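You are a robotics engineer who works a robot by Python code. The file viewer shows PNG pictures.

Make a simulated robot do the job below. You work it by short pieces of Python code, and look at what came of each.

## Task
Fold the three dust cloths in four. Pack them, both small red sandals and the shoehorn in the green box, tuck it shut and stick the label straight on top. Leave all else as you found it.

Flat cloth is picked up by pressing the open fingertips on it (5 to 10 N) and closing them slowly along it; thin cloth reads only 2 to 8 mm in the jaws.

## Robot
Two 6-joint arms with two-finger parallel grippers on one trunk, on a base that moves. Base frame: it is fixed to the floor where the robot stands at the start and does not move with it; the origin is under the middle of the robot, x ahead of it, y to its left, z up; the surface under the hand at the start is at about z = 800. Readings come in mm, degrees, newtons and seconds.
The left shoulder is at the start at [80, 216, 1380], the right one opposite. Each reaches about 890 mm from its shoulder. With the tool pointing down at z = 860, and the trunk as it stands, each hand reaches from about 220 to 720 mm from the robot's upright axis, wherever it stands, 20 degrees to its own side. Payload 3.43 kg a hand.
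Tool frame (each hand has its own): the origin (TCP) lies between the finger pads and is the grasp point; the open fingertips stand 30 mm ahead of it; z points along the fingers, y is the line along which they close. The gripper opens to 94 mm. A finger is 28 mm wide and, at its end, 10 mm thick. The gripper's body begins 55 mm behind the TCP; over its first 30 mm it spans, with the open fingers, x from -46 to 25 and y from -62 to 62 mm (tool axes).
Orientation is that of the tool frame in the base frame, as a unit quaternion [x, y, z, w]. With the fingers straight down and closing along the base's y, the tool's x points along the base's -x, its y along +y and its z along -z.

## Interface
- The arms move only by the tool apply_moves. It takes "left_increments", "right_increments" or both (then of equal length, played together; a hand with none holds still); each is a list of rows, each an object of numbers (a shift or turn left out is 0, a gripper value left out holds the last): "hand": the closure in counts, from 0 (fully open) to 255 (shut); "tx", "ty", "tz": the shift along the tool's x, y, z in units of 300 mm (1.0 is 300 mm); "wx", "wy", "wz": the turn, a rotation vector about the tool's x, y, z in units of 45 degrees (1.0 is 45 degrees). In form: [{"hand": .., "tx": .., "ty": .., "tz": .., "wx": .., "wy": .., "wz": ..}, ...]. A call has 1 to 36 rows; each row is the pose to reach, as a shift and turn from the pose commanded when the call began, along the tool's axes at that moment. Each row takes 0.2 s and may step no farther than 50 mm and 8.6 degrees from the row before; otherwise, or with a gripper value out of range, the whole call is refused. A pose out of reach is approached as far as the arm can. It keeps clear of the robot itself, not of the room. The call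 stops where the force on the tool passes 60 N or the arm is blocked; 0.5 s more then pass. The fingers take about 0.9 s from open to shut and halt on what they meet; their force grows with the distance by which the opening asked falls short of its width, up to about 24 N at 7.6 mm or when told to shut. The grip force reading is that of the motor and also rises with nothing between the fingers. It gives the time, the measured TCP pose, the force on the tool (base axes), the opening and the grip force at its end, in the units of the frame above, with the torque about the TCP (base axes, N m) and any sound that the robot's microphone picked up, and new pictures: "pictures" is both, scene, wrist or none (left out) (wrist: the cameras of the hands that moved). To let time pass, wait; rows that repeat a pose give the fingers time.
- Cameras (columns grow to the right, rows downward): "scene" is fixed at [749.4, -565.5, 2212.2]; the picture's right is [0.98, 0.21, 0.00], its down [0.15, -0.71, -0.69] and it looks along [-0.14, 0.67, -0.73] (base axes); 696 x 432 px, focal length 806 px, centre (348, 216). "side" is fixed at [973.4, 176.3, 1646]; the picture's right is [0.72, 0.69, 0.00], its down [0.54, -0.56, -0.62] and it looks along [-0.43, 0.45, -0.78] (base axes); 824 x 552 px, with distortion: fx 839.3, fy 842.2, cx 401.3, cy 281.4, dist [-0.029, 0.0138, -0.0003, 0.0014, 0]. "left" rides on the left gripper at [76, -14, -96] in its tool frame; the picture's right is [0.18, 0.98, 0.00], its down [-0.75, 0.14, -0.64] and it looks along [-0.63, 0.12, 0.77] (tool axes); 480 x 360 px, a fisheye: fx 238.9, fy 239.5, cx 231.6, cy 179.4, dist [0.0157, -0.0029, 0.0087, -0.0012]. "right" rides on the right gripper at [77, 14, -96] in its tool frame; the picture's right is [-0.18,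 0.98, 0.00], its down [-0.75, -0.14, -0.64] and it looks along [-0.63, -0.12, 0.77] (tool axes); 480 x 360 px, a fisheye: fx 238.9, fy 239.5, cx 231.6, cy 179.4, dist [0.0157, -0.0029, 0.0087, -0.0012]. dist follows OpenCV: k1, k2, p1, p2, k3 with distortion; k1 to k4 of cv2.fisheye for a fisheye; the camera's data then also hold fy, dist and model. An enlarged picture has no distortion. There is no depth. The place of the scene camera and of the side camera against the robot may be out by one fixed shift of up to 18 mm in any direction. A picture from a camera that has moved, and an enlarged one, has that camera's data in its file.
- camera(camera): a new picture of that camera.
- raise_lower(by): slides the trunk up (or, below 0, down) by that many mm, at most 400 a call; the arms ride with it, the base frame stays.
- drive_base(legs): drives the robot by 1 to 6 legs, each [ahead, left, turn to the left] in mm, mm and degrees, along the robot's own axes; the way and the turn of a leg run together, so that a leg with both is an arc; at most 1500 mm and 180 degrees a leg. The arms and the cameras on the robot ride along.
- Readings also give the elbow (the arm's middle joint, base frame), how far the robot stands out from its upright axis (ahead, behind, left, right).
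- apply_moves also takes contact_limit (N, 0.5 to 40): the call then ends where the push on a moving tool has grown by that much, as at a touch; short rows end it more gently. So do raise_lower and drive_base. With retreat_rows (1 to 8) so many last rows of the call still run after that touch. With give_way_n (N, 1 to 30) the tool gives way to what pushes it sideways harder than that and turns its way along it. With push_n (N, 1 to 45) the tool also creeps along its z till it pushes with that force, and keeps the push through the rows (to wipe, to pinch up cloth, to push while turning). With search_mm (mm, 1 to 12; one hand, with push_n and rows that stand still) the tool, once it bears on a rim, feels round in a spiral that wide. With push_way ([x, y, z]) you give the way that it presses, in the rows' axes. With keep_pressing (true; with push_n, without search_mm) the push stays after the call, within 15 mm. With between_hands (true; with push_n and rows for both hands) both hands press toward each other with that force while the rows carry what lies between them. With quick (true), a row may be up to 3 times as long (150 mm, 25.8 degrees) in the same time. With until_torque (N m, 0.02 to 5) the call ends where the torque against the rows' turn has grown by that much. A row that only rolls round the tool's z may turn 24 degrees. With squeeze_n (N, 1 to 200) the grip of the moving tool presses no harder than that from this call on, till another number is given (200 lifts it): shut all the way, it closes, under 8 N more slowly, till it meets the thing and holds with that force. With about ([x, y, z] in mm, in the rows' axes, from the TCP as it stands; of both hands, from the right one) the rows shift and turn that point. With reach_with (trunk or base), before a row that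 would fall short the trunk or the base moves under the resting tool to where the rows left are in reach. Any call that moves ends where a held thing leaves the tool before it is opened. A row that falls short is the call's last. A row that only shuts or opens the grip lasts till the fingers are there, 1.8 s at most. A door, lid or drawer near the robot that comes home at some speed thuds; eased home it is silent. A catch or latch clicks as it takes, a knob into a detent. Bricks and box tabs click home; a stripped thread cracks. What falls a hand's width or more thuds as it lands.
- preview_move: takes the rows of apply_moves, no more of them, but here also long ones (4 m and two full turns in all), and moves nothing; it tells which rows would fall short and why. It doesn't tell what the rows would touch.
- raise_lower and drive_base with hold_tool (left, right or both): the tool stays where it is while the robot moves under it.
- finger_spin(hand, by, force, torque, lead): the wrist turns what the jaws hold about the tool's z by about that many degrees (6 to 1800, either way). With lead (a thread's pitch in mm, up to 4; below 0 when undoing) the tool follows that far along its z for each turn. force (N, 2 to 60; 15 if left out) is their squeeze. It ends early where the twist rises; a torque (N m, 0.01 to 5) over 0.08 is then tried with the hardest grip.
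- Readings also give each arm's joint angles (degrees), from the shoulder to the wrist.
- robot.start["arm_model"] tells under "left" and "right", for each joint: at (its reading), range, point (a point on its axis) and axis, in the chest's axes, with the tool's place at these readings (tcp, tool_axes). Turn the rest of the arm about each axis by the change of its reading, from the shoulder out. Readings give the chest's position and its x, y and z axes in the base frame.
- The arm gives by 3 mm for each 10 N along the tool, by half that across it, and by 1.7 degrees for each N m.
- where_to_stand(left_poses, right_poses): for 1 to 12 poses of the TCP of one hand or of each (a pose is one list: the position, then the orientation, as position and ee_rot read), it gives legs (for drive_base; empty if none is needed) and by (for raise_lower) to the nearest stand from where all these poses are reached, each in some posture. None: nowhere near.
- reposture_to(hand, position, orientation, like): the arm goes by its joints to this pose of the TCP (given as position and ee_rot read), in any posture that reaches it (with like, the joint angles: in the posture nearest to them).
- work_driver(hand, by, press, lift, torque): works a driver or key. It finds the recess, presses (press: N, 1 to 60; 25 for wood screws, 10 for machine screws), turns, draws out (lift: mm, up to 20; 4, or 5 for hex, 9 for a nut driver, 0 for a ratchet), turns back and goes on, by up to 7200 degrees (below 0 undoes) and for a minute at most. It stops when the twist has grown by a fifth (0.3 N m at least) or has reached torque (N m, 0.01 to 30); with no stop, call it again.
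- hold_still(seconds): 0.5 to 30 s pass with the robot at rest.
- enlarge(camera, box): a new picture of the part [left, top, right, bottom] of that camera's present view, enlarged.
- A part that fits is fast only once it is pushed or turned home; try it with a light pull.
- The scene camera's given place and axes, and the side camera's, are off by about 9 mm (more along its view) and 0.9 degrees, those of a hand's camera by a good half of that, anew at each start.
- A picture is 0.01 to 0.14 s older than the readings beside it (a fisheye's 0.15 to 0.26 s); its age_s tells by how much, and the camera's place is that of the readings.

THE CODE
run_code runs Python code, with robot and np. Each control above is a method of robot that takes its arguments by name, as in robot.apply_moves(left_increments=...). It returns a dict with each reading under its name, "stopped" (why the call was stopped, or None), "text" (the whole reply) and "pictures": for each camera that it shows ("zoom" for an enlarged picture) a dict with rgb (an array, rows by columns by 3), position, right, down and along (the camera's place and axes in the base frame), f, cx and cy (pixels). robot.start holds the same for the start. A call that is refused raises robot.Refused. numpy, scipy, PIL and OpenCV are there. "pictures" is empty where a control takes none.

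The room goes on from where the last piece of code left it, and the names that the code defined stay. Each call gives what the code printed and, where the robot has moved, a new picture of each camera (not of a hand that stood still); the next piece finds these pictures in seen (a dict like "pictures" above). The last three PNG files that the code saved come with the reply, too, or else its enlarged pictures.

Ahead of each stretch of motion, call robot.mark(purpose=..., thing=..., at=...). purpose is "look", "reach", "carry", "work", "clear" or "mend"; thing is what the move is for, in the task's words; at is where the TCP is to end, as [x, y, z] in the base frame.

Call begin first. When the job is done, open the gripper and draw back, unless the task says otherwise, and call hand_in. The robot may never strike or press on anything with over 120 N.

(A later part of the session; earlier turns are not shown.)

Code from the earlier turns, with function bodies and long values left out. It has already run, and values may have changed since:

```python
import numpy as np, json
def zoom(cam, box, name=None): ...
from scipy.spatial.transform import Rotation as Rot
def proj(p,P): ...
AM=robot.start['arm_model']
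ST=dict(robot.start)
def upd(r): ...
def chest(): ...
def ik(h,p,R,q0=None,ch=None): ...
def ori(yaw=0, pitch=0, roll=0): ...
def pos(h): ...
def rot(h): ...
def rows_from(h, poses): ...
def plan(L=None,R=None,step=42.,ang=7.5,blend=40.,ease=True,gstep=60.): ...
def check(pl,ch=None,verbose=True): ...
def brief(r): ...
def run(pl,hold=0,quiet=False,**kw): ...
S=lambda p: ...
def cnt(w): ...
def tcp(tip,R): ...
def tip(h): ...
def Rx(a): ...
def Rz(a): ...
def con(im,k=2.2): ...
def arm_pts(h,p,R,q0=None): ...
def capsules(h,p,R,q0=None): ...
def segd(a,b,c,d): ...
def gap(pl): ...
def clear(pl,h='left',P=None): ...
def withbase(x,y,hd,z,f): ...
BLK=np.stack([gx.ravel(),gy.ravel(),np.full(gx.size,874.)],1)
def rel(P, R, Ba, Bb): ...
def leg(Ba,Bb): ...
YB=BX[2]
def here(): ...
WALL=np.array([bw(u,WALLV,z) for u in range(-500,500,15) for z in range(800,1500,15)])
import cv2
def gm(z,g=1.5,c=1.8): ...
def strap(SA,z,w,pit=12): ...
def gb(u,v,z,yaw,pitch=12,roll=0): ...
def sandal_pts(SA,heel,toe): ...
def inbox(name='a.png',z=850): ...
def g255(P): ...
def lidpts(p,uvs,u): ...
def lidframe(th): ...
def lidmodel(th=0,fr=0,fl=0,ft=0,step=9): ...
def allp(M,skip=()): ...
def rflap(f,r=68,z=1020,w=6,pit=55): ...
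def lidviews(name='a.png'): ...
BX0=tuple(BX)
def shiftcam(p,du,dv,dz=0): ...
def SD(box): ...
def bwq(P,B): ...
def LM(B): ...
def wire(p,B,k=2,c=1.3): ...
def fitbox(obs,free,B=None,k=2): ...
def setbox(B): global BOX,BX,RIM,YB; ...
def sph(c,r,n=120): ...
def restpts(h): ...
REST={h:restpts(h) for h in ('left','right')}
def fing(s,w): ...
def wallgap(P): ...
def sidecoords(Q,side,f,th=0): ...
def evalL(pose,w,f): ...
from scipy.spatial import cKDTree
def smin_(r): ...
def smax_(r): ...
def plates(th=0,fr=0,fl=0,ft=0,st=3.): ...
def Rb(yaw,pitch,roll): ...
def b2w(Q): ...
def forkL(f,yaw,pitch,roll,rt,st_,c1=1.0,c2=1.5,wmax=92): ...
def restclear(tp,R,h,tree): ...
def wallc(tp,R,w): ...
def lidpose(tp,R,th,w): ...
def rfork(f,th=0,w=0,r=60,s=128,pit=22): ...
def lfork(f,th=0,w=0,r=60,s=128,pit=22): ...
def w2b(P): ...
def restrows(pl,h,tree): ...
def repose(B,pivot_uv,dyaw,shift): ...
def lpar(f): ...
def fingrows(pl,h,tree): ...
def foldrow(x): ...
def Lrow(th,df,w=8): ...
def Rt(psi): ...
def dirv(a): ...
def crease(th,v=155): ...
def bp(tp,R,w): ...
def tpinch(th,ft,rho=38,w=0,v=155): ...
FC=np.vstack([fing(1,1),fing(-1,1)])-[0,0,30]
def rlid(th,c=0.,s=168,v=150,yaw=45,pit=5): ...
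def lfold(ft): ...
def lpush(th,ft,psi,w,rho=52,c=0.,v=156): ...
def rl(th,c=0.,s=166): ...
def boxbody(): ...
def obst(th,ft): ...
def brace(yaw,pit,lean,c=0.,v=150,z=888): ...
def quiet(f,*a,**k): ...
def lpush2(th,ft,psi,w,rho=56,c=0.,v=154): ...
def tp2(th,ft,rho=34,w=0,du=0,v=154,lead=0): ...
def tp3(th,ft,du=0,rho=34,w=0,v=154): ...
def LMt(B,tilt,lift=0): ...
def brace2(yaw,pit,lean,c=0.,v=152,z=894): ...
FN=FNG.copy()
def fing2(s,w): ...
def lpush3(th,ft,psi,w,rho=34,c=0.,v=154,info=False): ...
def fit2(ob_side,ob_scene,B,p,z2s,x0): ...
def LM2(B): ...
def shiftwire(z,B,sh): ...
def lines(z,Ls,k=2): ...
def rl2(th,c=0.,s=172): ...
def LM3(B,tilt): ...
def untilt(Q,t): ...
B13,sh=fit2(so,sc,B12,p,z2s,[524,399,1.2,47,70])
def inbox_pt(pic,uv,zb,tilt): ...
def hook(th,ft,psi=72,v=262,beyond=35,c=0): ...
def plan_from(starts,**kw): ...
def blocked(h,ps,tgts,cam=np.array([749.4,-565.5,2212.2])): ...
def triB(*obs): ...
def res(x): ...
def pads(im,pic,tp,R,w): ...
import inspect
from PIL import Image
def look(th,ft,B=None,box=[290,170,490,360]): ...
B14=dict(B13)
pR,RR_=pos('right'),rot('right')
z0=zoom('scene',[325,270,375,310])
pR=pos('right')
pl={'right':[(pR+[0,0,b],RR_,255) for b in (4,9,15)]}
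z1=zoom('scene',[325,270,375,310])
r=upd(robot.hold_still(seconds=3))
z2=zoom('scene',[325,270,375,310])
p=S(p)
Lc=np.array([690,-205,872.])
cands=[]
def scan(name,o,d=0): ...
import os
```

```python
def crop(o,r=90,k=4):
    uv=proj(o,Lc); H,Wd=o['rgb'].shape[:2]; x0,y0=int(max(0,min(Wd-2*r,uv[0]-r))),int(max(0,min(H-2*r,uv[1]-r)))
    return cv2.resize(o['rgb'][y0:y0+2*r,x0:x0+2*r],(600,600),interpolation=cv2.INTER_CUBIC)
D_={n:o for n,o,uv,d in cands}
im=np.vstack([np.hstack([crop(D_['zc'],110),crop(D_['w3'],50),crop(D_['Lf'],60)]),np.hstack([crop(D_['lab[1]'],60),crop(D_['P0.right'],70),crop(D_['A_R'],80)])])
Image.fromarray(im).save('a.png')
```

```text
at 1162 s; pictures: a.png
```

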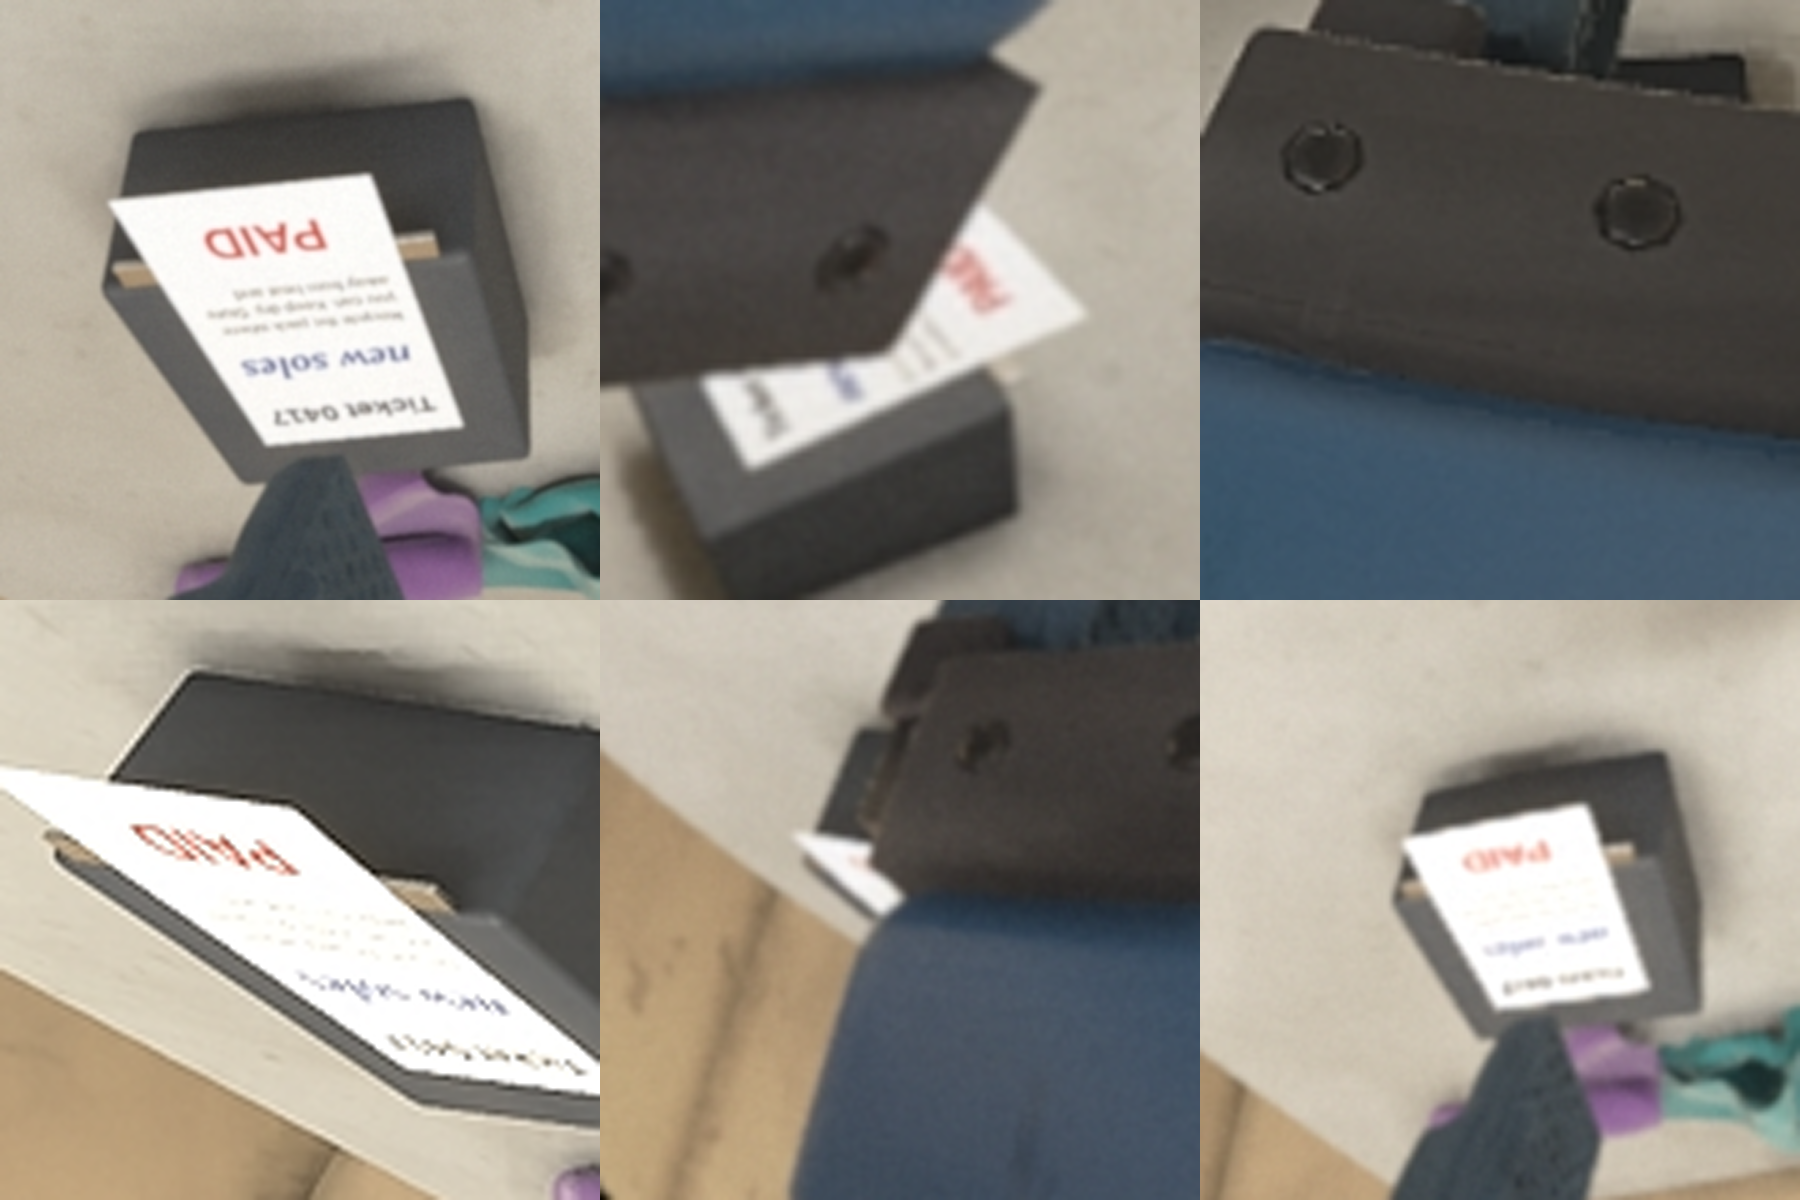

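```python
print(FN.min(0),FN.max(0)); 
for zz in range(-55,31,5):
    m=abs(FN[:,2]-zz)<2.6
    if m.any(): print(zz,FN[m][:,0].min().round(),FN[m][:,0].max().round(),FN[m][:,1].min().round(1),FN[m][:,1].max().round(1))
print(REST['right'].min(0),REST['right'].max(0))
```

```text
[-15.   -1.8 -55. ] [15. 18. 30.]
-55 -15.0 15.0 -1.8 18.0
-50 -15.0 15.0 -1.8 18.0
-45 -15.0 15.0 -1.8 18.0
-40 -15.0 15.0 -1.8 18.0
-35 -15.0 15.0 -1.8 18.0
-30 -15.0 15.0 -1.8 18.0
-25 -15.0 15.0 -1.8 18.0
-20 -15.0 15.0 -1.8 18.0
-15 -15.0 15.0 -1.8 18.0
-10 -15.0 15.0 -1.8 18.0
-5 -15.0 15.0 -1.8 18.0
0 -15.0 15.0 -1.8 18.0
5 -15.0 15.0 -1.8 18.0
10 -15.0 15.0 -1.8 18.0
15 -14.0 14.0 0.0 10.0
20 -14.0 14.0 0.0 10.0
25 -14.0 14.0 0.0 10.0
30 -14.0 14.0 0.0 10.0
[ -54.    -62.   -251.57] [105.76  62.   -55.  ]
at 1162 s; pictures: none, as the robot has not moved
```

```python
def Rh(yaw,pit,side=-1,roll=0):
    z=np.array([1.,0,0]); x=np.array([0,side,0.]); R=np.stack([x,np.cross(z,x),z],1)
    return Rz(yaw)@Rot.from_euler('y',pit,degrees=True).as_matrix()@Rot.from_euler('x',roll,degrees=True).as_matrix()@R
def elb(h,p,R,q): return arm_pts(h,p,R,q)[1]
def test(side,x,y,hd,z):
    def f():
        out=[]; q=np.array(ST['right_joint angles'])
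        seq=[(np.array([600,380,980.]),Rh(0,80,side)),(np.array([580,100,1000.]),Rh(-3,45,side)),(np.array([560,-190,950.]),Rh(-5,15,side)),(np.array([672,-202,874.]),Rh(-5,0,side)),(np.array([600,-195,900.]),Rh(-5,0,side)),(np.array([560,150,1000.]),Rh(0,10,side)),(np.array([595,580,935.]),Rh(1,12,side)),(np.array([520,578,955.]),Rh(1,12,side))]
        for t,R in seq:
            q,e=ik('right',tcp(t,R),R,q); out.append((q[[0,1,3,4,5,6]].round().astype(int).tolist(),round(e)))
        return out
    return withbase(x,y,hd,z,f)
print(np.array(AM['right']['range']),np.array(AM['left']['range']))
for st in [(70.4,427.2,15.7,1280),(70,350,10,1330),(50,380,0,1330),(70,330,15,1404),(40,427,0,1280)]:
    for side in (-1,1):
        o=test(side,*st); print(st,side); print('   ',o[2],o[3]); print('   ',o[5],o[6],o[7])
```

```text
[[-107.  107.]
 [ -66.  124.]
 [   0.    0.]
 [   2.  147.]
 [-164.  164.]
 [-115.  115.]
 [-172.  172.]] [[-107.  107.]
 [ -66.  124.]
 [   0.    0.]
 [   2.  147.]
 [-164.  164.]
 [-115.  115.]
 [-172.  172.]]
(70.4, 427.2, 15.7, 1280) -1
    ([88, 13, 97, 68, -75, -154], 0) ([76, 19, 72, 83, -54, -172], 42)
    ([52, -31, 144, 51, -49, -137], 0) ([-49, 3, 105, -69, -70, -25], 0) ([-60, 0, 113, -73, -81, -25], 0)
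(70.4, 427.2, 15.7, 1280) 1
    ([88, 13, 97, 68, -75, 26], 0) ([77, 23, 58, 96, -57, -11], 0)
    ([52, -31, 144, 51, -49, 43], 0) ([-49, 3, 105, -69, -70, 155], 0) ([-60, 0, 113, -73, -81, 155], 0)
(70, 350, 10, 1330) -1
    ([75, 0, 104, 66, -67, -157], 0) ([62, 9, 79, 82, -45, -172], 53)
    ([11, -35, 137, 1, -22, -91], 0) ([-57, 17, 78, -75, -68, -10], 0) ([-66, 13, 87, -75, -78, -13], 0)
(70, 350, 10, 1330) 1
    ([75, 0, 104, 66, -67, 23], 0) ([63, 13, 63, 102, -49, -18], 0)
    ([11, -35, 137, 1, -22, 89], 0) ([-57, 17, 78, -75, -68, 170], 0) ([-66, 13, 87, -75, -78, 167], 0)
(50, 380, 0, 1330) -1
    ([59, 6, 97, 64, -60, -155], 0) ([47, 16, 71, 81, -40, -172], 59)
    ([4, -24, 131, 9, -27, -99], 0) ([-60, 19, 74, -74, -61, -11], 0) ([-69, 14, 86, -73, -71, -15], 0)
(50, 380, 0, 1330) 1
    ([59, 6, 97, 64, -60, 25], 0) ([48, 23, 49, 109, -46, -26], 0)
    ([4, -24, 131, 9, -27, 81], 0) ([-60, 19, 74, -74, -61, 169], 0) ([-69, 14, 86, -73, -71, 165], 0)
(70, 330, 15, 1404) -1
    ([82, -3, 94, 73, -64, -171], 0) ([67, 6, 76, 80, -44, -172], 91)
    ([11, -37, 124, -26, -8, -64], 0) ([-55, 20, 60, -81, -67, 6], 0) ([-64, 14, 72, -79, -77, 1], 0)
(70, 330, 15, 1404) 1
    ([82, -3, 94, 73, -64, 9], 0) ([69, 18, 40, 114, -56, -39], 0)
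    ([11, -37, 124, -26, -8, 116], 0) ([-53, 16, 72, -73, -66, 172], 36) ([-63, 12, 79, -74, -77, 172], 28)
(40, 427, 0, 1280) -1
    ([61, 14, 95, 62, -65, -149], 0) ([50, 22, 67, 82, -44, -172], 44)
    ([16, -19, 137, 25, -41, -112], 0) ([-56, 14, 91, -67, -61, -25], 0) ([-65, 9, 102, -69, -71, -27], 0)
(40, 427, 0, 1280) 1
    ([61, 14, 95, 62, -65, 31], 0) ([51, 28, 50, 102, -47, -17], 0)
    ([16, -19, 137, 25, -41, 68], 0) ([-56, 14, 91, -67, -61, 155], 0) ([-65, 9, 102, -69, -71, 153], 0)
at 1162 s; pictures: none, as the robot has not moved
```

```python
def segP(a,b,P):
    t=np.clip((P-a)@(b-a)/((b-a)@(b-a)),0,1); return np.linalg.norm(P-a-t[:,None]*(b-a),axis=1).min()
def both(side,st,Lyaw,Lpit,Lroll,vy=575,q0r=None):
    def f():
        R=Rh(1,12,side); pr=tcp([594,vy,935],R)
        qr,er=ik('right',pr,R,np.array([-50,10,0,85,-70,-65,-15 if side<0 else 160.]))
        RL=Rx(Lroll)@Rot.from_euler('y',-Lpit,degrees=True).as_matrix()@ori(Lyaw); pl_=tcp([670,vy,916],RL)
        ql,el=ik('left',pl_,RL,np.array([-10,20,0,80,0,-90,0.]))
        CR=capsules('right',pr,R,qr); CL=capsules('left',pl_,RL,ql)
        g=min((segd(a,b,c,d)-r1-r2,j,k) for j,(a,b,r1) in enumerate(CL) for k,(c,d,r2) in enumerate(CR))
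        w=min(segP(a,b,WALL)-r for a,b,r in CL)
        return 'R',qr[[0,1,3,4,5,6]].round().tolist(),round(er),'L',ql[[0,1,3,4,5,6]].round().tolist(),round(el),'gap',np.round(g).tolist(),'wall',round(w),'Lelb',CL[0][1].round().tolist()
    return withbase(*st,f)
for st in [(70.4,427.2,15.7,1404),(70.4,427.2,15.7,1330),(70,400,0,1404),(90,400,5,1380),(110,380,10,1380)]:
    for Ly,Lp,Lr in [(0,10,0),(-60,15,-15)]:
        print(st,(Ly,Lp,Lr),*both(-1,st,Ly,Lp,Lr))
for st in [(70,150,0,1380),(70,60,0,1380),(90,100,0,1404),(120,150,0,1404),(70,200,0,1360),(120,50,0,1404)]:
    o=test(-1,*st); print(st,o[2],o[3])
```

```text
(70.4, 427.2, 15.7, 1404) (0, 10, 0) R [-49.0, 2.0, 84.0, -79.0, -63.0, -1.0] 0 L [-24.0, 33.0, 69.0, -1.0, -92.0, 8.0] 0 gap [18.0, 6.0, 4.0] wall 105 Lelb [314.0, 623.0, 1120.0]
(70.4, 427.2, 15.7, 1404) (-60, 15, -15) R [-49.0, 2.0, 84.0, -79.0, -63.0, -1.0] 0 L [-18.0, 28.0, 75.0, 14.0, -87.0, -54.0] 0 gap [25.0, 4.0, 7.0] wall 105 Lelb [292.0, 648.0, 1101.0]
(70.4, 427.2, 15.7, 1330) (0, 10, 0) R [-49.0, 2.0, 98.0, -72.0, -66.0, -16.0] 0 L [-24.0, 35.0, 78.0, -2.0, -103.0, 8.0] 0 gap [-10.0, 0.0, 1.0] wall 105 Lelb [326.0, 621.0, 1056.0]
(70.4, 427.2, 15.7, 1330) (-60, 15, -15) R [-49.0, 2.0, 98.0, -72.0, -66.0, -16.0] 0 L [-18.0, 31.0, 84.0, 14.0, -98.0, -52.0] 0 gap [1.0, 1.0, 1.0] wall 105 Lelb [305.0, 647.0, 1037.0]
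(70, 400, 0, 1404) (0, 10, 0) R [-61.0, 16.0, 66.0, -81.0, -59.0, 2.0] 0 L [-5.0, 22.0, 87.0, -1.0, -99.0, 5.0] 0 gap [5.0, 0.0, 1.0] wall 150 Lelb [318.0, 601.0, 1081.0]
(70, 400, 0, 1404) (-60, 15, -15) R [-61.0, 16.0, 66.0, -81.0, -59.0, 2.0] 0 L [2.0, 18.0, 90.0, 15.0, -93.0, -57.0] 0 gap [12.0, 1.0, 1.0] wall 150 Lelb [296.0, 621.0, 1071.0]
(90, 400, 5, 1380) (0, 10, 0) R [-60.0, 10.0, 78.0, -77.0, -64.0, -4.0] 0 L [-11.0, 23.0, 90.0, -1.0, -103.0, 5.0] 0 gap [-12.0, 0.0, 1.0] wall 144 Lelb [323.0, 605.0, 1060.0]
(90, 400, 5, 1380) (-60, 15, -15) R [-60.0, 10.0, 78.0, -77.0, -64.0, -4.0] 0 L [-3.0, 19.0, 94.0, 15.0, -97.0, -56.0] 0 gap [-3.0, 1.0, 1.0] wall 144 Lelb [302.0, 626.0, 1048.0]
(110, 380, 10, 1380) (0, 10, 0) R [-60.0, 10.0, 79.0, -78.0, -70.0, -3.0] 0 L [-14.0, 22.0, 90.0, -1.0, -103.0, 4.0] 0 gap [-16.0, 0.0, 1.0] wall 160 Lelb [323.0, 595.0, 1059.0]
(110, 380, 10, 1380) (-60, 15, -15) R [-60.0, 10.0, 79.0, -78.0, -70.0, -3.0] 0 L [-7.0, 19.0, 94.0, 16.0, -97.0, -57.0] 0 gap [-8.0, 1.0, 1.0] wall 160 Lelb [302.0, 615.0, 1049.0]
(70, 150, 0, 1380) ([30, -23, 116, 53, -30, -146], 0) ([20, -6, 88, 81, -14, -172], 59)
(70, 60, 0, 1380) ([-5, 21, 2, -164, -77, 83], 231) ([-3, 28, 2, -164, -69, 83], 92)
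(90, 100, 0, 1404) ([18, -29, 115, 49, -17, -141], 0) ([14, -5, 71, -20, 26, -72], 0)
(120, 150, 0, 1404) ([38, -29, 115, 69, -34, -165], 0) ([23, -12, 92, 81, -16, -172], 73)
(70, 200, 0, 1360) ([40, -18, 116, 57, -42, -149], 0) ([28, -3, 88, 81, -22, -172], 52)
(120, 50, 0, 1404) ([2, -35, 118, -20, -9, -69], 0) ([4, -11, 76, 3, 25, -93], 0)
at 1162 s; pictures: none, as the robot has not moved
```

```python
a=robot.start['pictures']; print(a.keys())
im=np.vstack([np.hstack([cv2.resize(a['right']['rgb'],(800,600)),cv2.resize(a['left']['rgb'],(800,600))]),np.hstack([cv2.resize(D_['A_R']['rgb'],(800,600)),cv2.resize(D_['A_L']['rgb'],(800,600))])])
Image.fromarray(im).save('a.png')
pl_=robot.camera(camera='left')['pictures']['left']; pr_=robot.camera(camera='right')['pictures']['right']
Image.fromarray(np.hstack([cv2.resize(pl_['rgb'],(800,600)),cv2.resize(pr_['rgb'],(800,600))])).save('b.png')
for k in ('w3','g1','Lf'): print(k,D_[k]['position'],np.round(D_[k]['along'],2))
Image.fromarray(np.hstack([cv2.resize(D_['w3']['rgb'],(600,600)),cv2.resize(D_['g1']['rgb'],(600,600)),cv2.resize(D_['Lf']['rgb'],(800,600))])).save('c.png')
```

```text
dict_keys(['scene', 'right', 'left', 'side'])
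w3 [ 814.06   81.57 1220.19] [ 0.33 -0.64 -0.7 ]
g1 [ 784.22  321.62 1213.64] [ 0.52 -0.64 -0.56]
Lf [ 783.16  227.96 1057.29] [ 0.19 -0.75 -0.63]
at 1162 s; pictures: a.png, b.png, c.png
```

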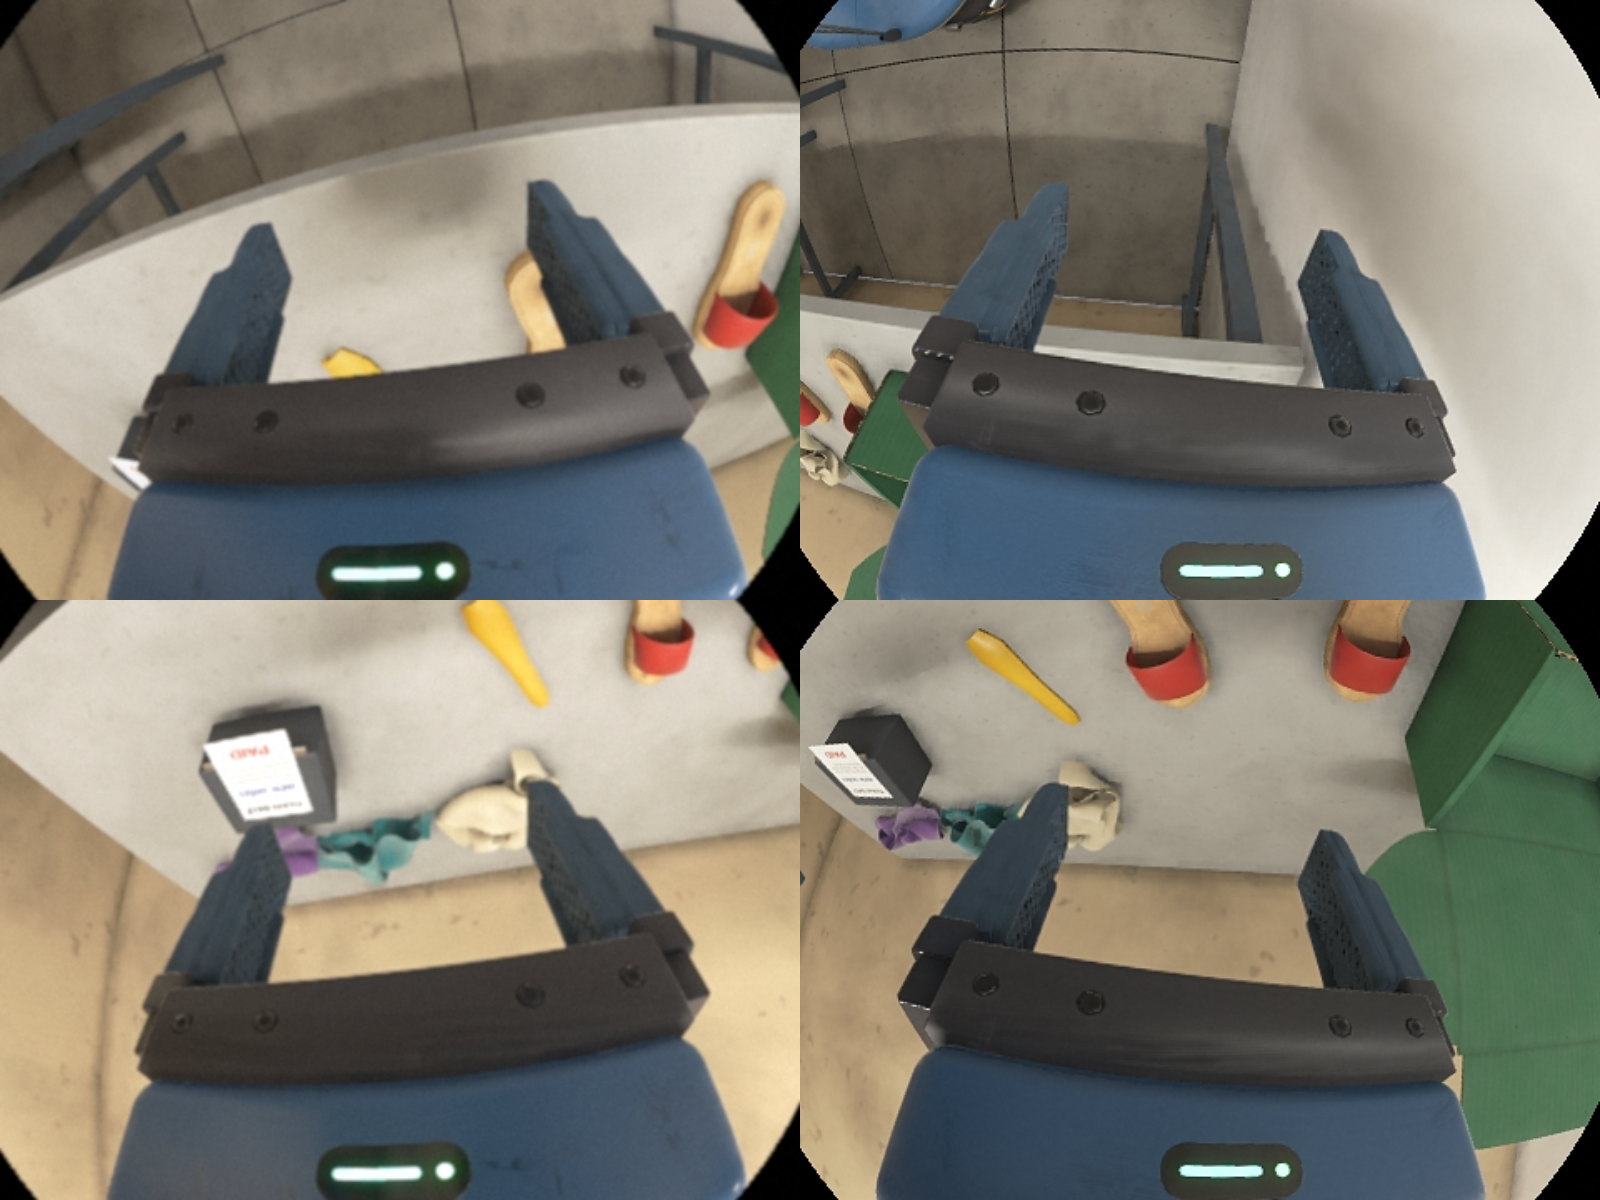

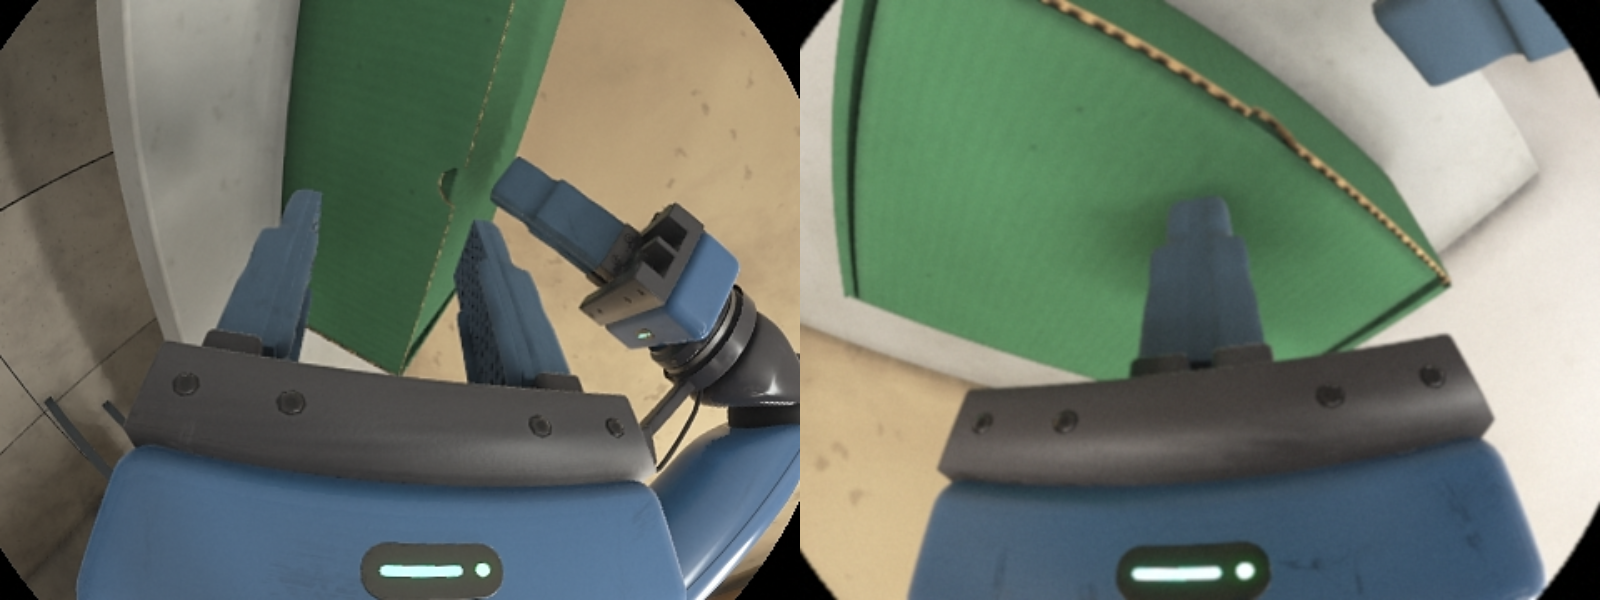

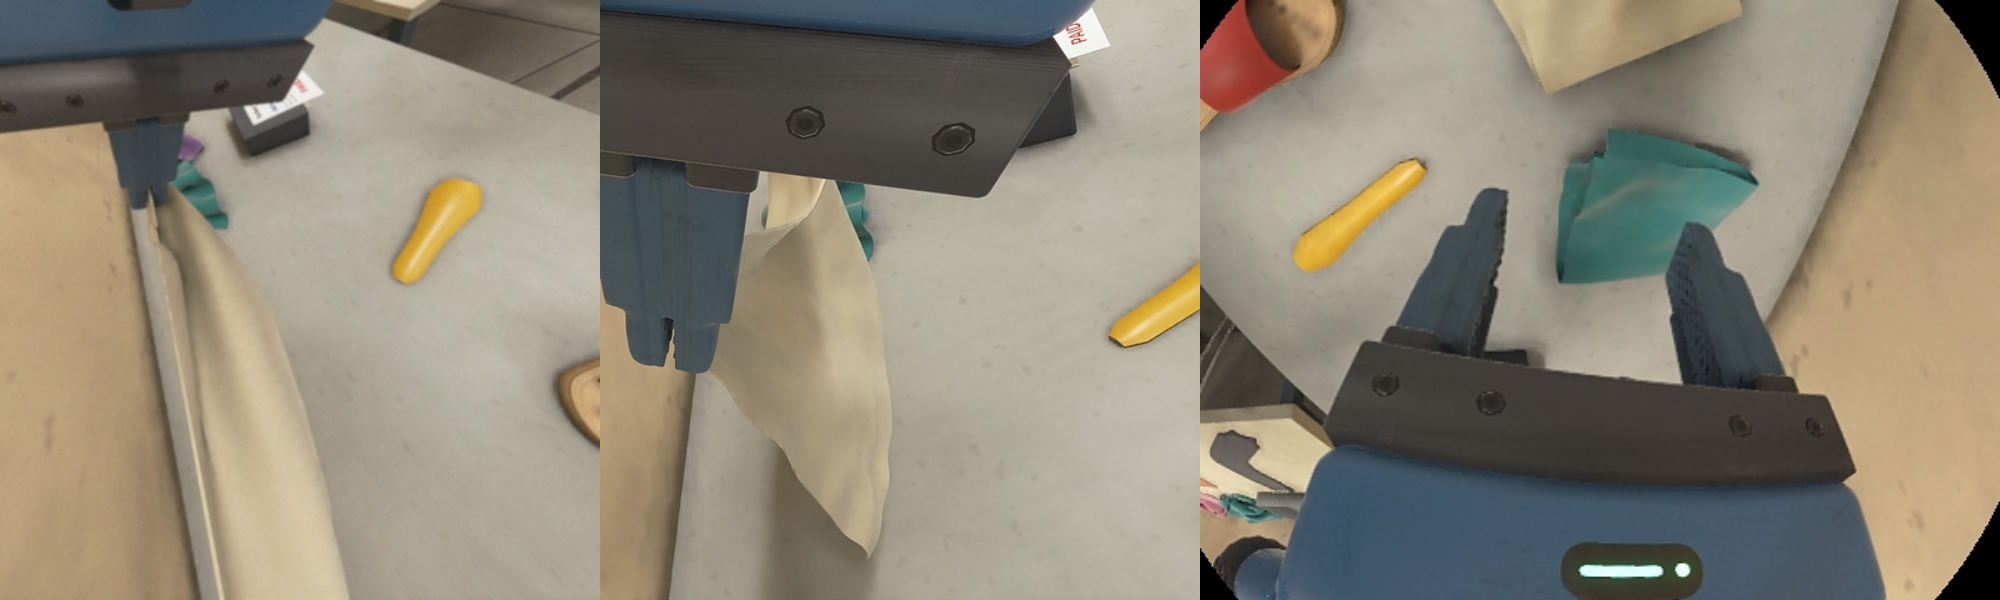

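```python
def testL(st,seq,q0=None):
    def f():
        out=[]; q=np.array(ST['left_joint angles'] if q0 is None else q0)
        for t,R in seq:
            p=tcp(t,R); q,e=ik('left',p,R,q); sh_,el,wr=arm_pts('left',p,R,q)
            cp,cR=chest(); C=capsules('left',p,R,q)
            col=min(segd(a,b,np.array([cp[0],cp[1],300]),np.array([cp[0],cp[1],cp[2]]))-r for a,b,r in C[1:3])
            out.append((q[[0,1,3,4,5,6]].round().astype(int).tolist(),round(e),el.round().astype(int).tolist(),round(col),round(min(segP(a,b,WALL)-r for a,b,r in C))))
        return out
    return withbase(*st,f)
seqA=[(np.array([590,-190,950.]),Rh(-5,15,1)),(np.array([610,-196,874.]),Rh(-5,0,1)),(np.array([672,-202,874.]),Rh(-5,0,1)),(np.array([620,-150,980.]),Rh(-5,10,1))]
for st in [(70,20,-15,1404),(70,20,-25,1404),(100,40,-25,1404),(100,40,-25,1360),(70,100,-25,1360),(120,20,-10,1380),(120,100,-20,1360)]:
    print(st)
    for o in testL(st,seqA)[1:3]: print('    ',o)
seqB=[(np.array([590,575,990.]),Rh(1,12,1)),(np.array([594,575,935.]),Rh(1,12,1)),(np.array([520,575,955.]),Rh(1,12,1))]
for st in [(70,427,15,1404),(70,400,10,1404),(40,400,0,1404),(40,400,0,1360),(20,400,-10,1360),(70,400,10,1360),(20,420,-10,1404)]:
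    print(st)
    for o in testL(st,seqB)[1:]: print('    ',o)
```

```text
(70, 20, -15, 1404)
     ([-51, 25, 30, -108, -67, 40], 0, [279, 39, 1090], 161, 561)
     ([-44, 35, 12, -116, -63, 49], 12, [326, 5, 1128], 208, 561)
(70, 20, -25, 1404)
     ([-43, 14, 46, -104, -67, 32], 0, [280, 65, 1062], 165, 589)
     ([-36, 23, 32, -111, -62, 40], 0, [320, 27, 1086], 201, 589)
(100, 40, -25, 1404)
     ([-48, 17, 43, -101, -72, 32], 0, [303, 69, 1067], 155, 571)
     ([-41, 25, 29, -108, -67, 40], 0, [341, 32, 1091], 192, 571)
(100, 40, -25, 1360)
     ([-48, 11, 60, -97, -70, 20], 0, [293, 101, 1011], 154, 571)
     ([-41, 16, 52, -101, -63, 24], 0, [321, 76, 1023], 174, 571)
(70, 100, -25, 1360)
     ([-47, 26, 37, -101, -70, 29], 0, [294, 77, 1052], 175, 509)
     ([-40, 39, 12, -109, -67, 42], 4, [342, 27, 1103], 232, 509)
(120, 20, -10, 1380)
     ([-60, 18, 45, -101, -68, 29], 0, [286, 77, 1048], 126, 552)
     ([-53, 27, 30, -108, -64, 37], 0, [326, 40, 1075], 159, 552)
(120, 100, -20, 1360)
     ([-57, 27, 35, -99, -74, 29], 0, [315, 80, 1056], 147, 498)
     ([-50, 39, 12, -106, -70, 41], 3, [359, 33, 1103], 198, 498)
(70, 427, 15, 1404)
     ([-32, -10, 97, -64, -20, -23], 0, [64, 665, 1041], 178, 95)
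     ([-38, -22, 109, -67, -26, -20], 0, [0, 695, 1054], 172, 60)
(70, 400, 10, 1404)
     ([-22, -15, 100, -59, -15, -30], 0, [57, 638, 1044], 182, 121)
     ([-27, -26, 112, -65, -20, -23], 0, [-10, 664, 1063], 180, 91)
(40, 400, 0, 1404)
     ([-10, -16, 102, -56, -13, -33], 0, [56, 627, 1046], 178, 131)
     ([-15, -28, 113, -64, -17, -24], 0, [-13, 650, 1067], 180, 103)
(40, 400, 0, 1360)
     ([-10, -17, 110, -36, -19, -53], 0, [50, 628, 1003], 179, 130)
     ([-15, -29, 122, -46, -22, -43], 0, [-18, 652, 1025], 179, 102)
(20, 400, -10, 1360)
     ([3, -20, 113, -28, -16, -61], 0, [48, 609, 1007], 163, 149)
     ([0, -32, 124, -39, -17, -50], 0, [-23, 627, 1034], 166, 126)
(70, 400, 10, 1360)
     ([-22, -15, 109, -40, -20, -49], 0, [52, 639, 1001], 183, 120)
     ([-27, -27, 121, -49, -24, -40], 0, [-15, 665, 1021], 180, 89)
(20, 420, -10, 1404)
     ([-2, -19, 103, -60, -14, -28], 0, [58, 635, 1049], 169, 124)
     ([-7, -30, 115, -69, -19, -18], 0, [-8, 663, 1073], 174, 91)
at 1162 s; pictures: none, as the robot has not moved
```

```python
B14.update(th=91,ft=90); setbox(B14)
O=obst(90,90); T=cKDTree(O)
Rn=Rb(45,12,0); Q=FC@Rn.T; zt=868
m=Q[:,2]+zt<913; i=np.argmax(np.where(m,Q[:,1],-1e3)); print('contact pt rel. tip',Q[i].round(1))
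uc=101-Q[i,0]; v0=-1.4-Q[i,1]
W=[bp(np.array([75,50,948.]),Rn,0),bp(np.array([uc,v0-16,945.]),Rn,0),bp(np.array([uc,v0-14,zt]),Rn,0),bp(np.array([uc,v0-3,zt]),Rn,0)]
pl=plan(R=W,step=36,blend=18)
print([w2b(p+30*R[:,2])[0].round().tolist() for p,R,g in pl['right']],fingrows(pl,'right',T),restrows(pl,'right',T)); check(pl); gap(pl)
plf=plan(R=W,step=5,blend=18); print(fingrows(plf,'right',T))
```

```text
contact pt rel. tip [-5.9 20.2 24.6]
[[46.0, 139.0, 932.0], [57.0, 106.0, 938.0], [68.0, 72.0, 944.0], [79.0, 39.0, 948.0], [91.0, 6.0, 946.0], [103.0, -28.0, 944.0], [107.0, -37.0, 913.0], [107.0, -36.0, 878.0], [107.0, -25.0, 868.0]] [14. 20. 26. 29. 29. 35. 19. 14.  4.] [ 95. 101. 106. 110. 109. 110.  81.  47.  34.]
right 9 rows; worst ik err 0.0 
   qmin [ -22.52    8.97    0.     95.77    1.86 -107.99  -32.13] qmax [  3.14  13.58   0.   107.63   6.77 -94.61  -7.14] 
   qend [  1.47   9.09   0.    95.77   6.33 -94.61 -30.9 ]
least gap between arms 84 (parts 4,4) at row 0
[11. 12. 13. 14. 15. 16. 16. 17. 18. 19. 20. 20. 21. 22. 23. 24. 25. 25. 26. 27. 28. 28. 29. 29. 29. 29. 29. 29. 29. 29. 28. 29. 30. 30. 31. 32. 33. 34. 35.
 35. 34. 32. 29. 26. 23. 20. 19. 19. 18. 18. 16. 15. 15. 14. 13. 11.  6.  4.]
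at 1162 s; pictures: none, as the robot has not moved
```

```python
W=[bp(np.array([75,50,950.]),Rn,0),bp(np.array([uc,v0-22,948.]),Rn,0),bp(np.array([uc,v0-18,zt+2]),Rn,0),bp(np.array([uc,v0-4,zt]),Rn,0)]
pl=plan(R=W,step=36,blend=18); assert check(pl,verbose=False); assert fingrows(pl,'right',T).min()>=3
robot.mark(purpose='reach',thing='right wall of the green box',at=[float(x) for x in W[-1][0]])
r=run(pl)
W=[bp(np.array([uc,v0+28,zt]),Rn,0)]
pl=plan(R=W,step=8)
robot.mark(purpose='mend',thing='green box, back toward its first place',at=[float(x) for x in W[-1][0]])
r=run(pl,contact_limit=15)
B15=repose(B14,(101,155),0,Rz(YB)[:2,1]*28)
z=S(zoom('scene',[290,170,490,360])); Image.fromarray(shiftwire(z,B15,sh)).save('a.png')
zs=SD([130,70,640,550]); Image.fromarray(wire(zs,B15)).save('c.png')
```

```text
t=1164.1 stopped=None
  left [430.1, 551.4, 923.3] F [1.4, 0.9, -1.3] open 54.9 grip 0.1
  right [632.3, 372.7, 898.0] F [-0.6, 0.5, 0.2] open 0.0 grip 18.9
t=1165.9 stopped=None
  left [430.0, 551.2, 923.4] F [1.6, 1.0, -1.3] open 54.9 grip 0.0
  right [629.6, 403.3, 897.5] F [0.8, -4.0, 1.7] open 0.0 grip 18.5
at 1166 s; pictures: scene, right, side, a.png, c.png
```

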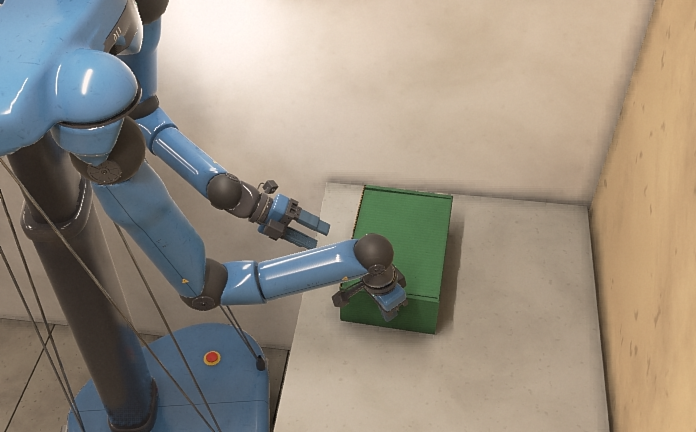

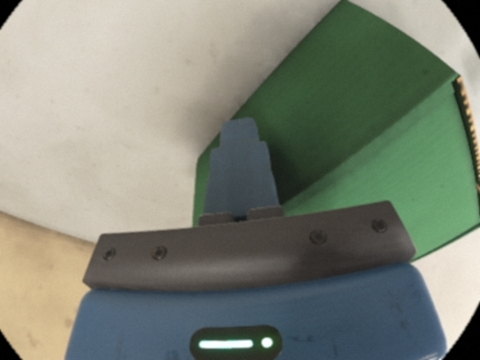

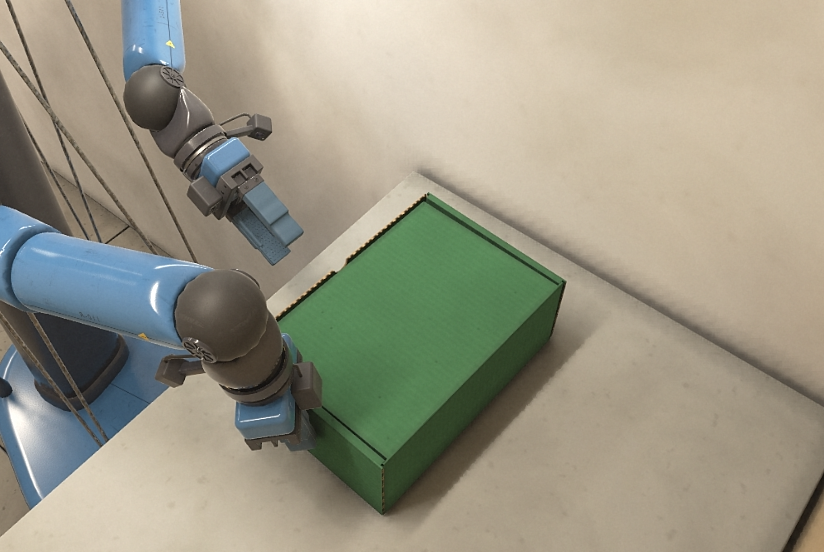

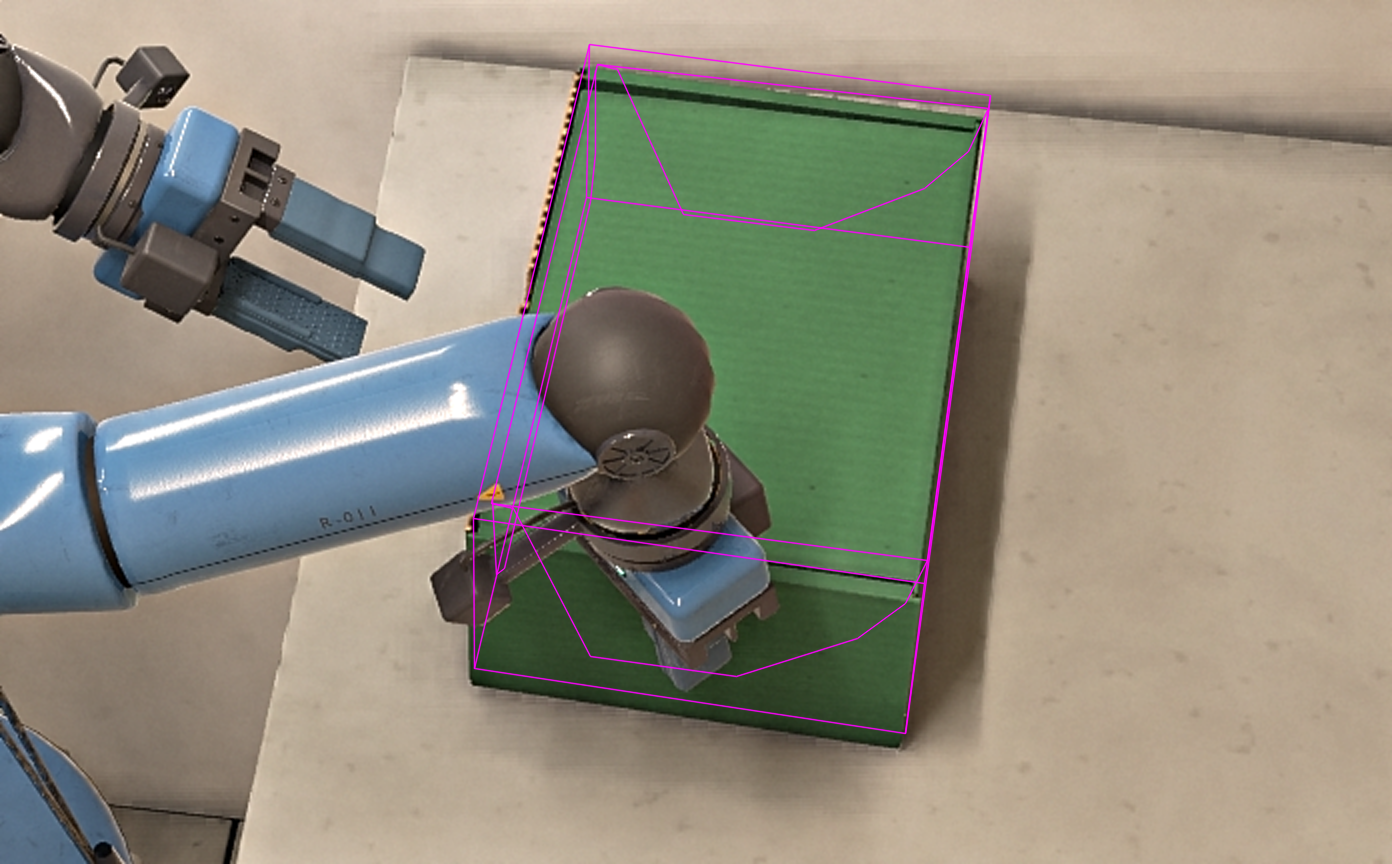

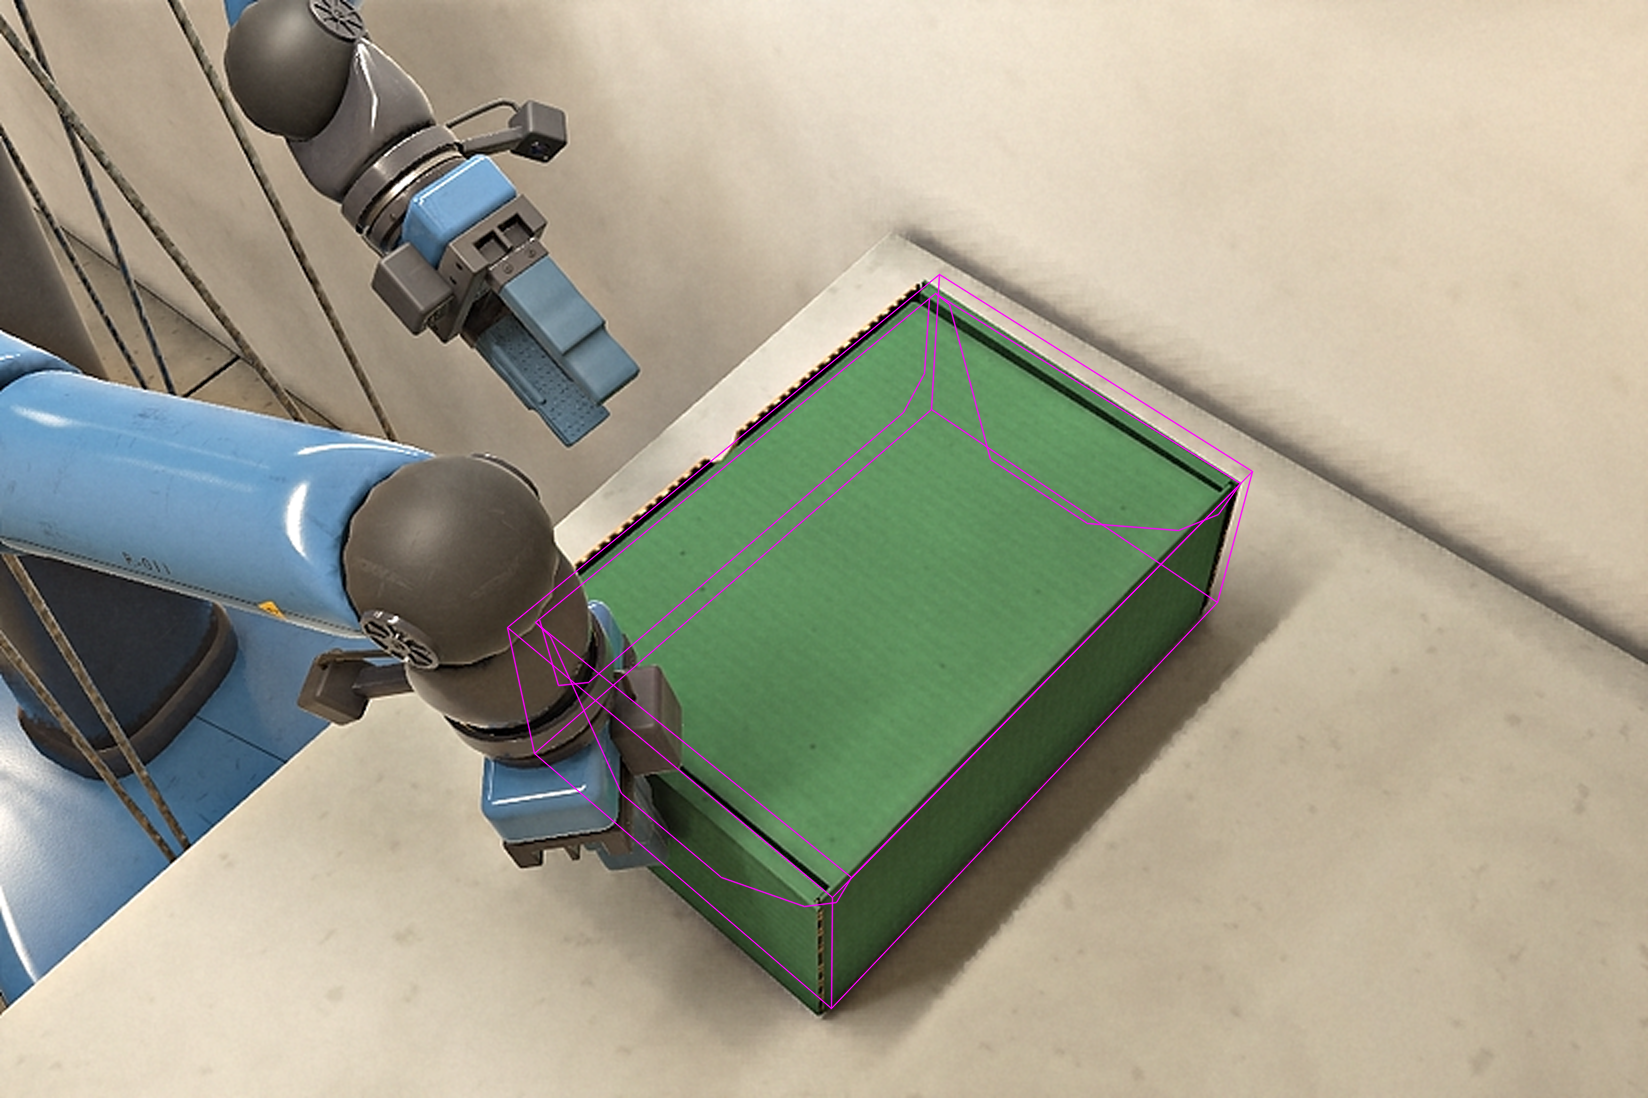

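```python
B15=repose(B14,(101,155),0,Rz(YB)[:2,1]*20); setbox(B15)
O=obst(90,90); T=cKDTree(O); BOXW=b2w(O)
SA=(130,10,-25); B0=here(); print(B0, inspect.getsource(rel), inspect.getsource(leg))
Rl=Rh(-5,18,1); pl_,Rl0=rel(tcp([575,-185,990],Rl),Rl,SA,B0); print(pl_,Rl0[:,2])
t1=w2b(tip('right'))[0]
L=[(pos('left')+[0,0,4],rot('left'),cnt(55)),(pos('left')+[10,5,50],None,cnt(50)),(pl_,Rl0,cnt(34))]
Rr=[bp(t1+[0,-18,0],Rn,0),bp(t1+[-5,-22,70],Rn,0),bp(np.array([50,-50,1040.]),Rb(35,12,0),0)]
pl=plan(L=L,R=Rr,step=38,blend=12); check(pl); gap(pl); clear(pl,'left',WALL)
for h in('left','right'): print(h,fingrows(pl,h,T),restrows(pl,h,T))
print(robot.preview_move(left_increments=rows_from('left',pl['left']),right_increments=rows_from('right',pl['right']))['text'][:300])
pr,Rr0=rel(*Rr[-1][:2],B0,SA); print('right parked at dispenser stand',pr)
def f():
    out=[]
    qr,_=ik('right',pr,Rr0); CR=capsules('right',pr,Rr0,qr); q=np.array([-45,20,0,50,-100,-60,30.])
    for t,R in [([575,-185,990],Rl)]+seqA[1:]:
        p=tcp(t,R); q,e=ik('left',p,R,q); CL=capsules('left',p,R,q)
        out.append((q.round().tolist(),round(e),round(min(segd(a,b,c,d)-r1-r2 for a,b,r1 in CL for c,d,r2 in CR))))
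    return out,CR[0][1]
print(withbase(*SA,1404,f))
```

```text
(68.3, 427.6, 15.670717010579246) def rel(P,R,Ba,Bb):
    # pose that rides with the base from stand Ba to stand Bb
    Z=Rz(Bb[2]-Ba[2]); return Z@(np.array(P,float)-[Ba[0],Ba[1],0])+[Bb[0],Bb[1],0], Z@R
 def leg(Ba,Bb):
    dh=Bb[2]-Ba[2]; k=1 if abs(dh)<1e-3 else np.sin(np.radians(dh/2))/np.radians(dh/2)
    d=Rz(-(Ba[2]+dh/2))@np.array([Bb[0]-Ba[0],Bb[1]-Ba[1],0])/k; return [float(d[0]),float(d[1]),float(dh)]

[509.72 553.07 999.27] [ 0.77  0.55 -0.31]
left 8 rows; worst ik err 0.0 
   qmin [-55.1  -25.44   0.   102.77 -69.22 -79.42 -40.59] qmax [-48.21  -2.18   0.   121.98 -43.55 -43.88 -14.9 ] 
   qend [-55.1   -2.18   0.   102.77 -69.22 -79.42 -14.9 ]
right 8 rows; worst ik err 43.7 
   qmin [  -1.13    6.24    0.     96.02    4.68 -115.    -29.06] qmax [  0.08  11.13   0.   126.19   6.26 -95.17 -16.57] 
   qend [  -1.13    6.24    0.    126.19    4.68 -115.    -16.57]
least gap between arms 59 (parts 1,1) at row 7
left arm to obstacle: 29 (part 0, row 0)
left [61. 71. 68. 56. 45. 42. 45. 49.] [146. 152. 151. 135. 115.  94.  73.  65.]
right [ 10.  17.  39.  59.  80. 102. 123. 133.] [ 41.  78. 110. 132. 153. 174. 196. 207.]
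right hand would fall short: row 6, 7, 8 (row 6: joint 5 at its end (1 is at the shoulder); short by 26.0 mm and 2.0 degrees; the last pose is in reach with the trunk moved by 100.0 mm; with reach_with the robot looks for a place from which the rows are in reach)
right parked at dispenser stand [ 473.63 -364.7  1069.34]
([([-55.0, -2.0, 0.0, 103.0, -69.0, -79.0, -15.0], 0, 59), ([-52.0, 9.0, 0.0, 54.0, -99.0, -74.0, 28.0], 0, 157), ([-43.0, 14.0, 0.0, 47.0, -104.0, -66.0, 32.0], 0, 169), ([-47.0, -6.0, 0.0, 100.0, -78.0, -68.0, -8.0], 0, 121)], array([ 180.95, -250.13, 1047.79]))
at 1166 s; pictures: scene, side
```

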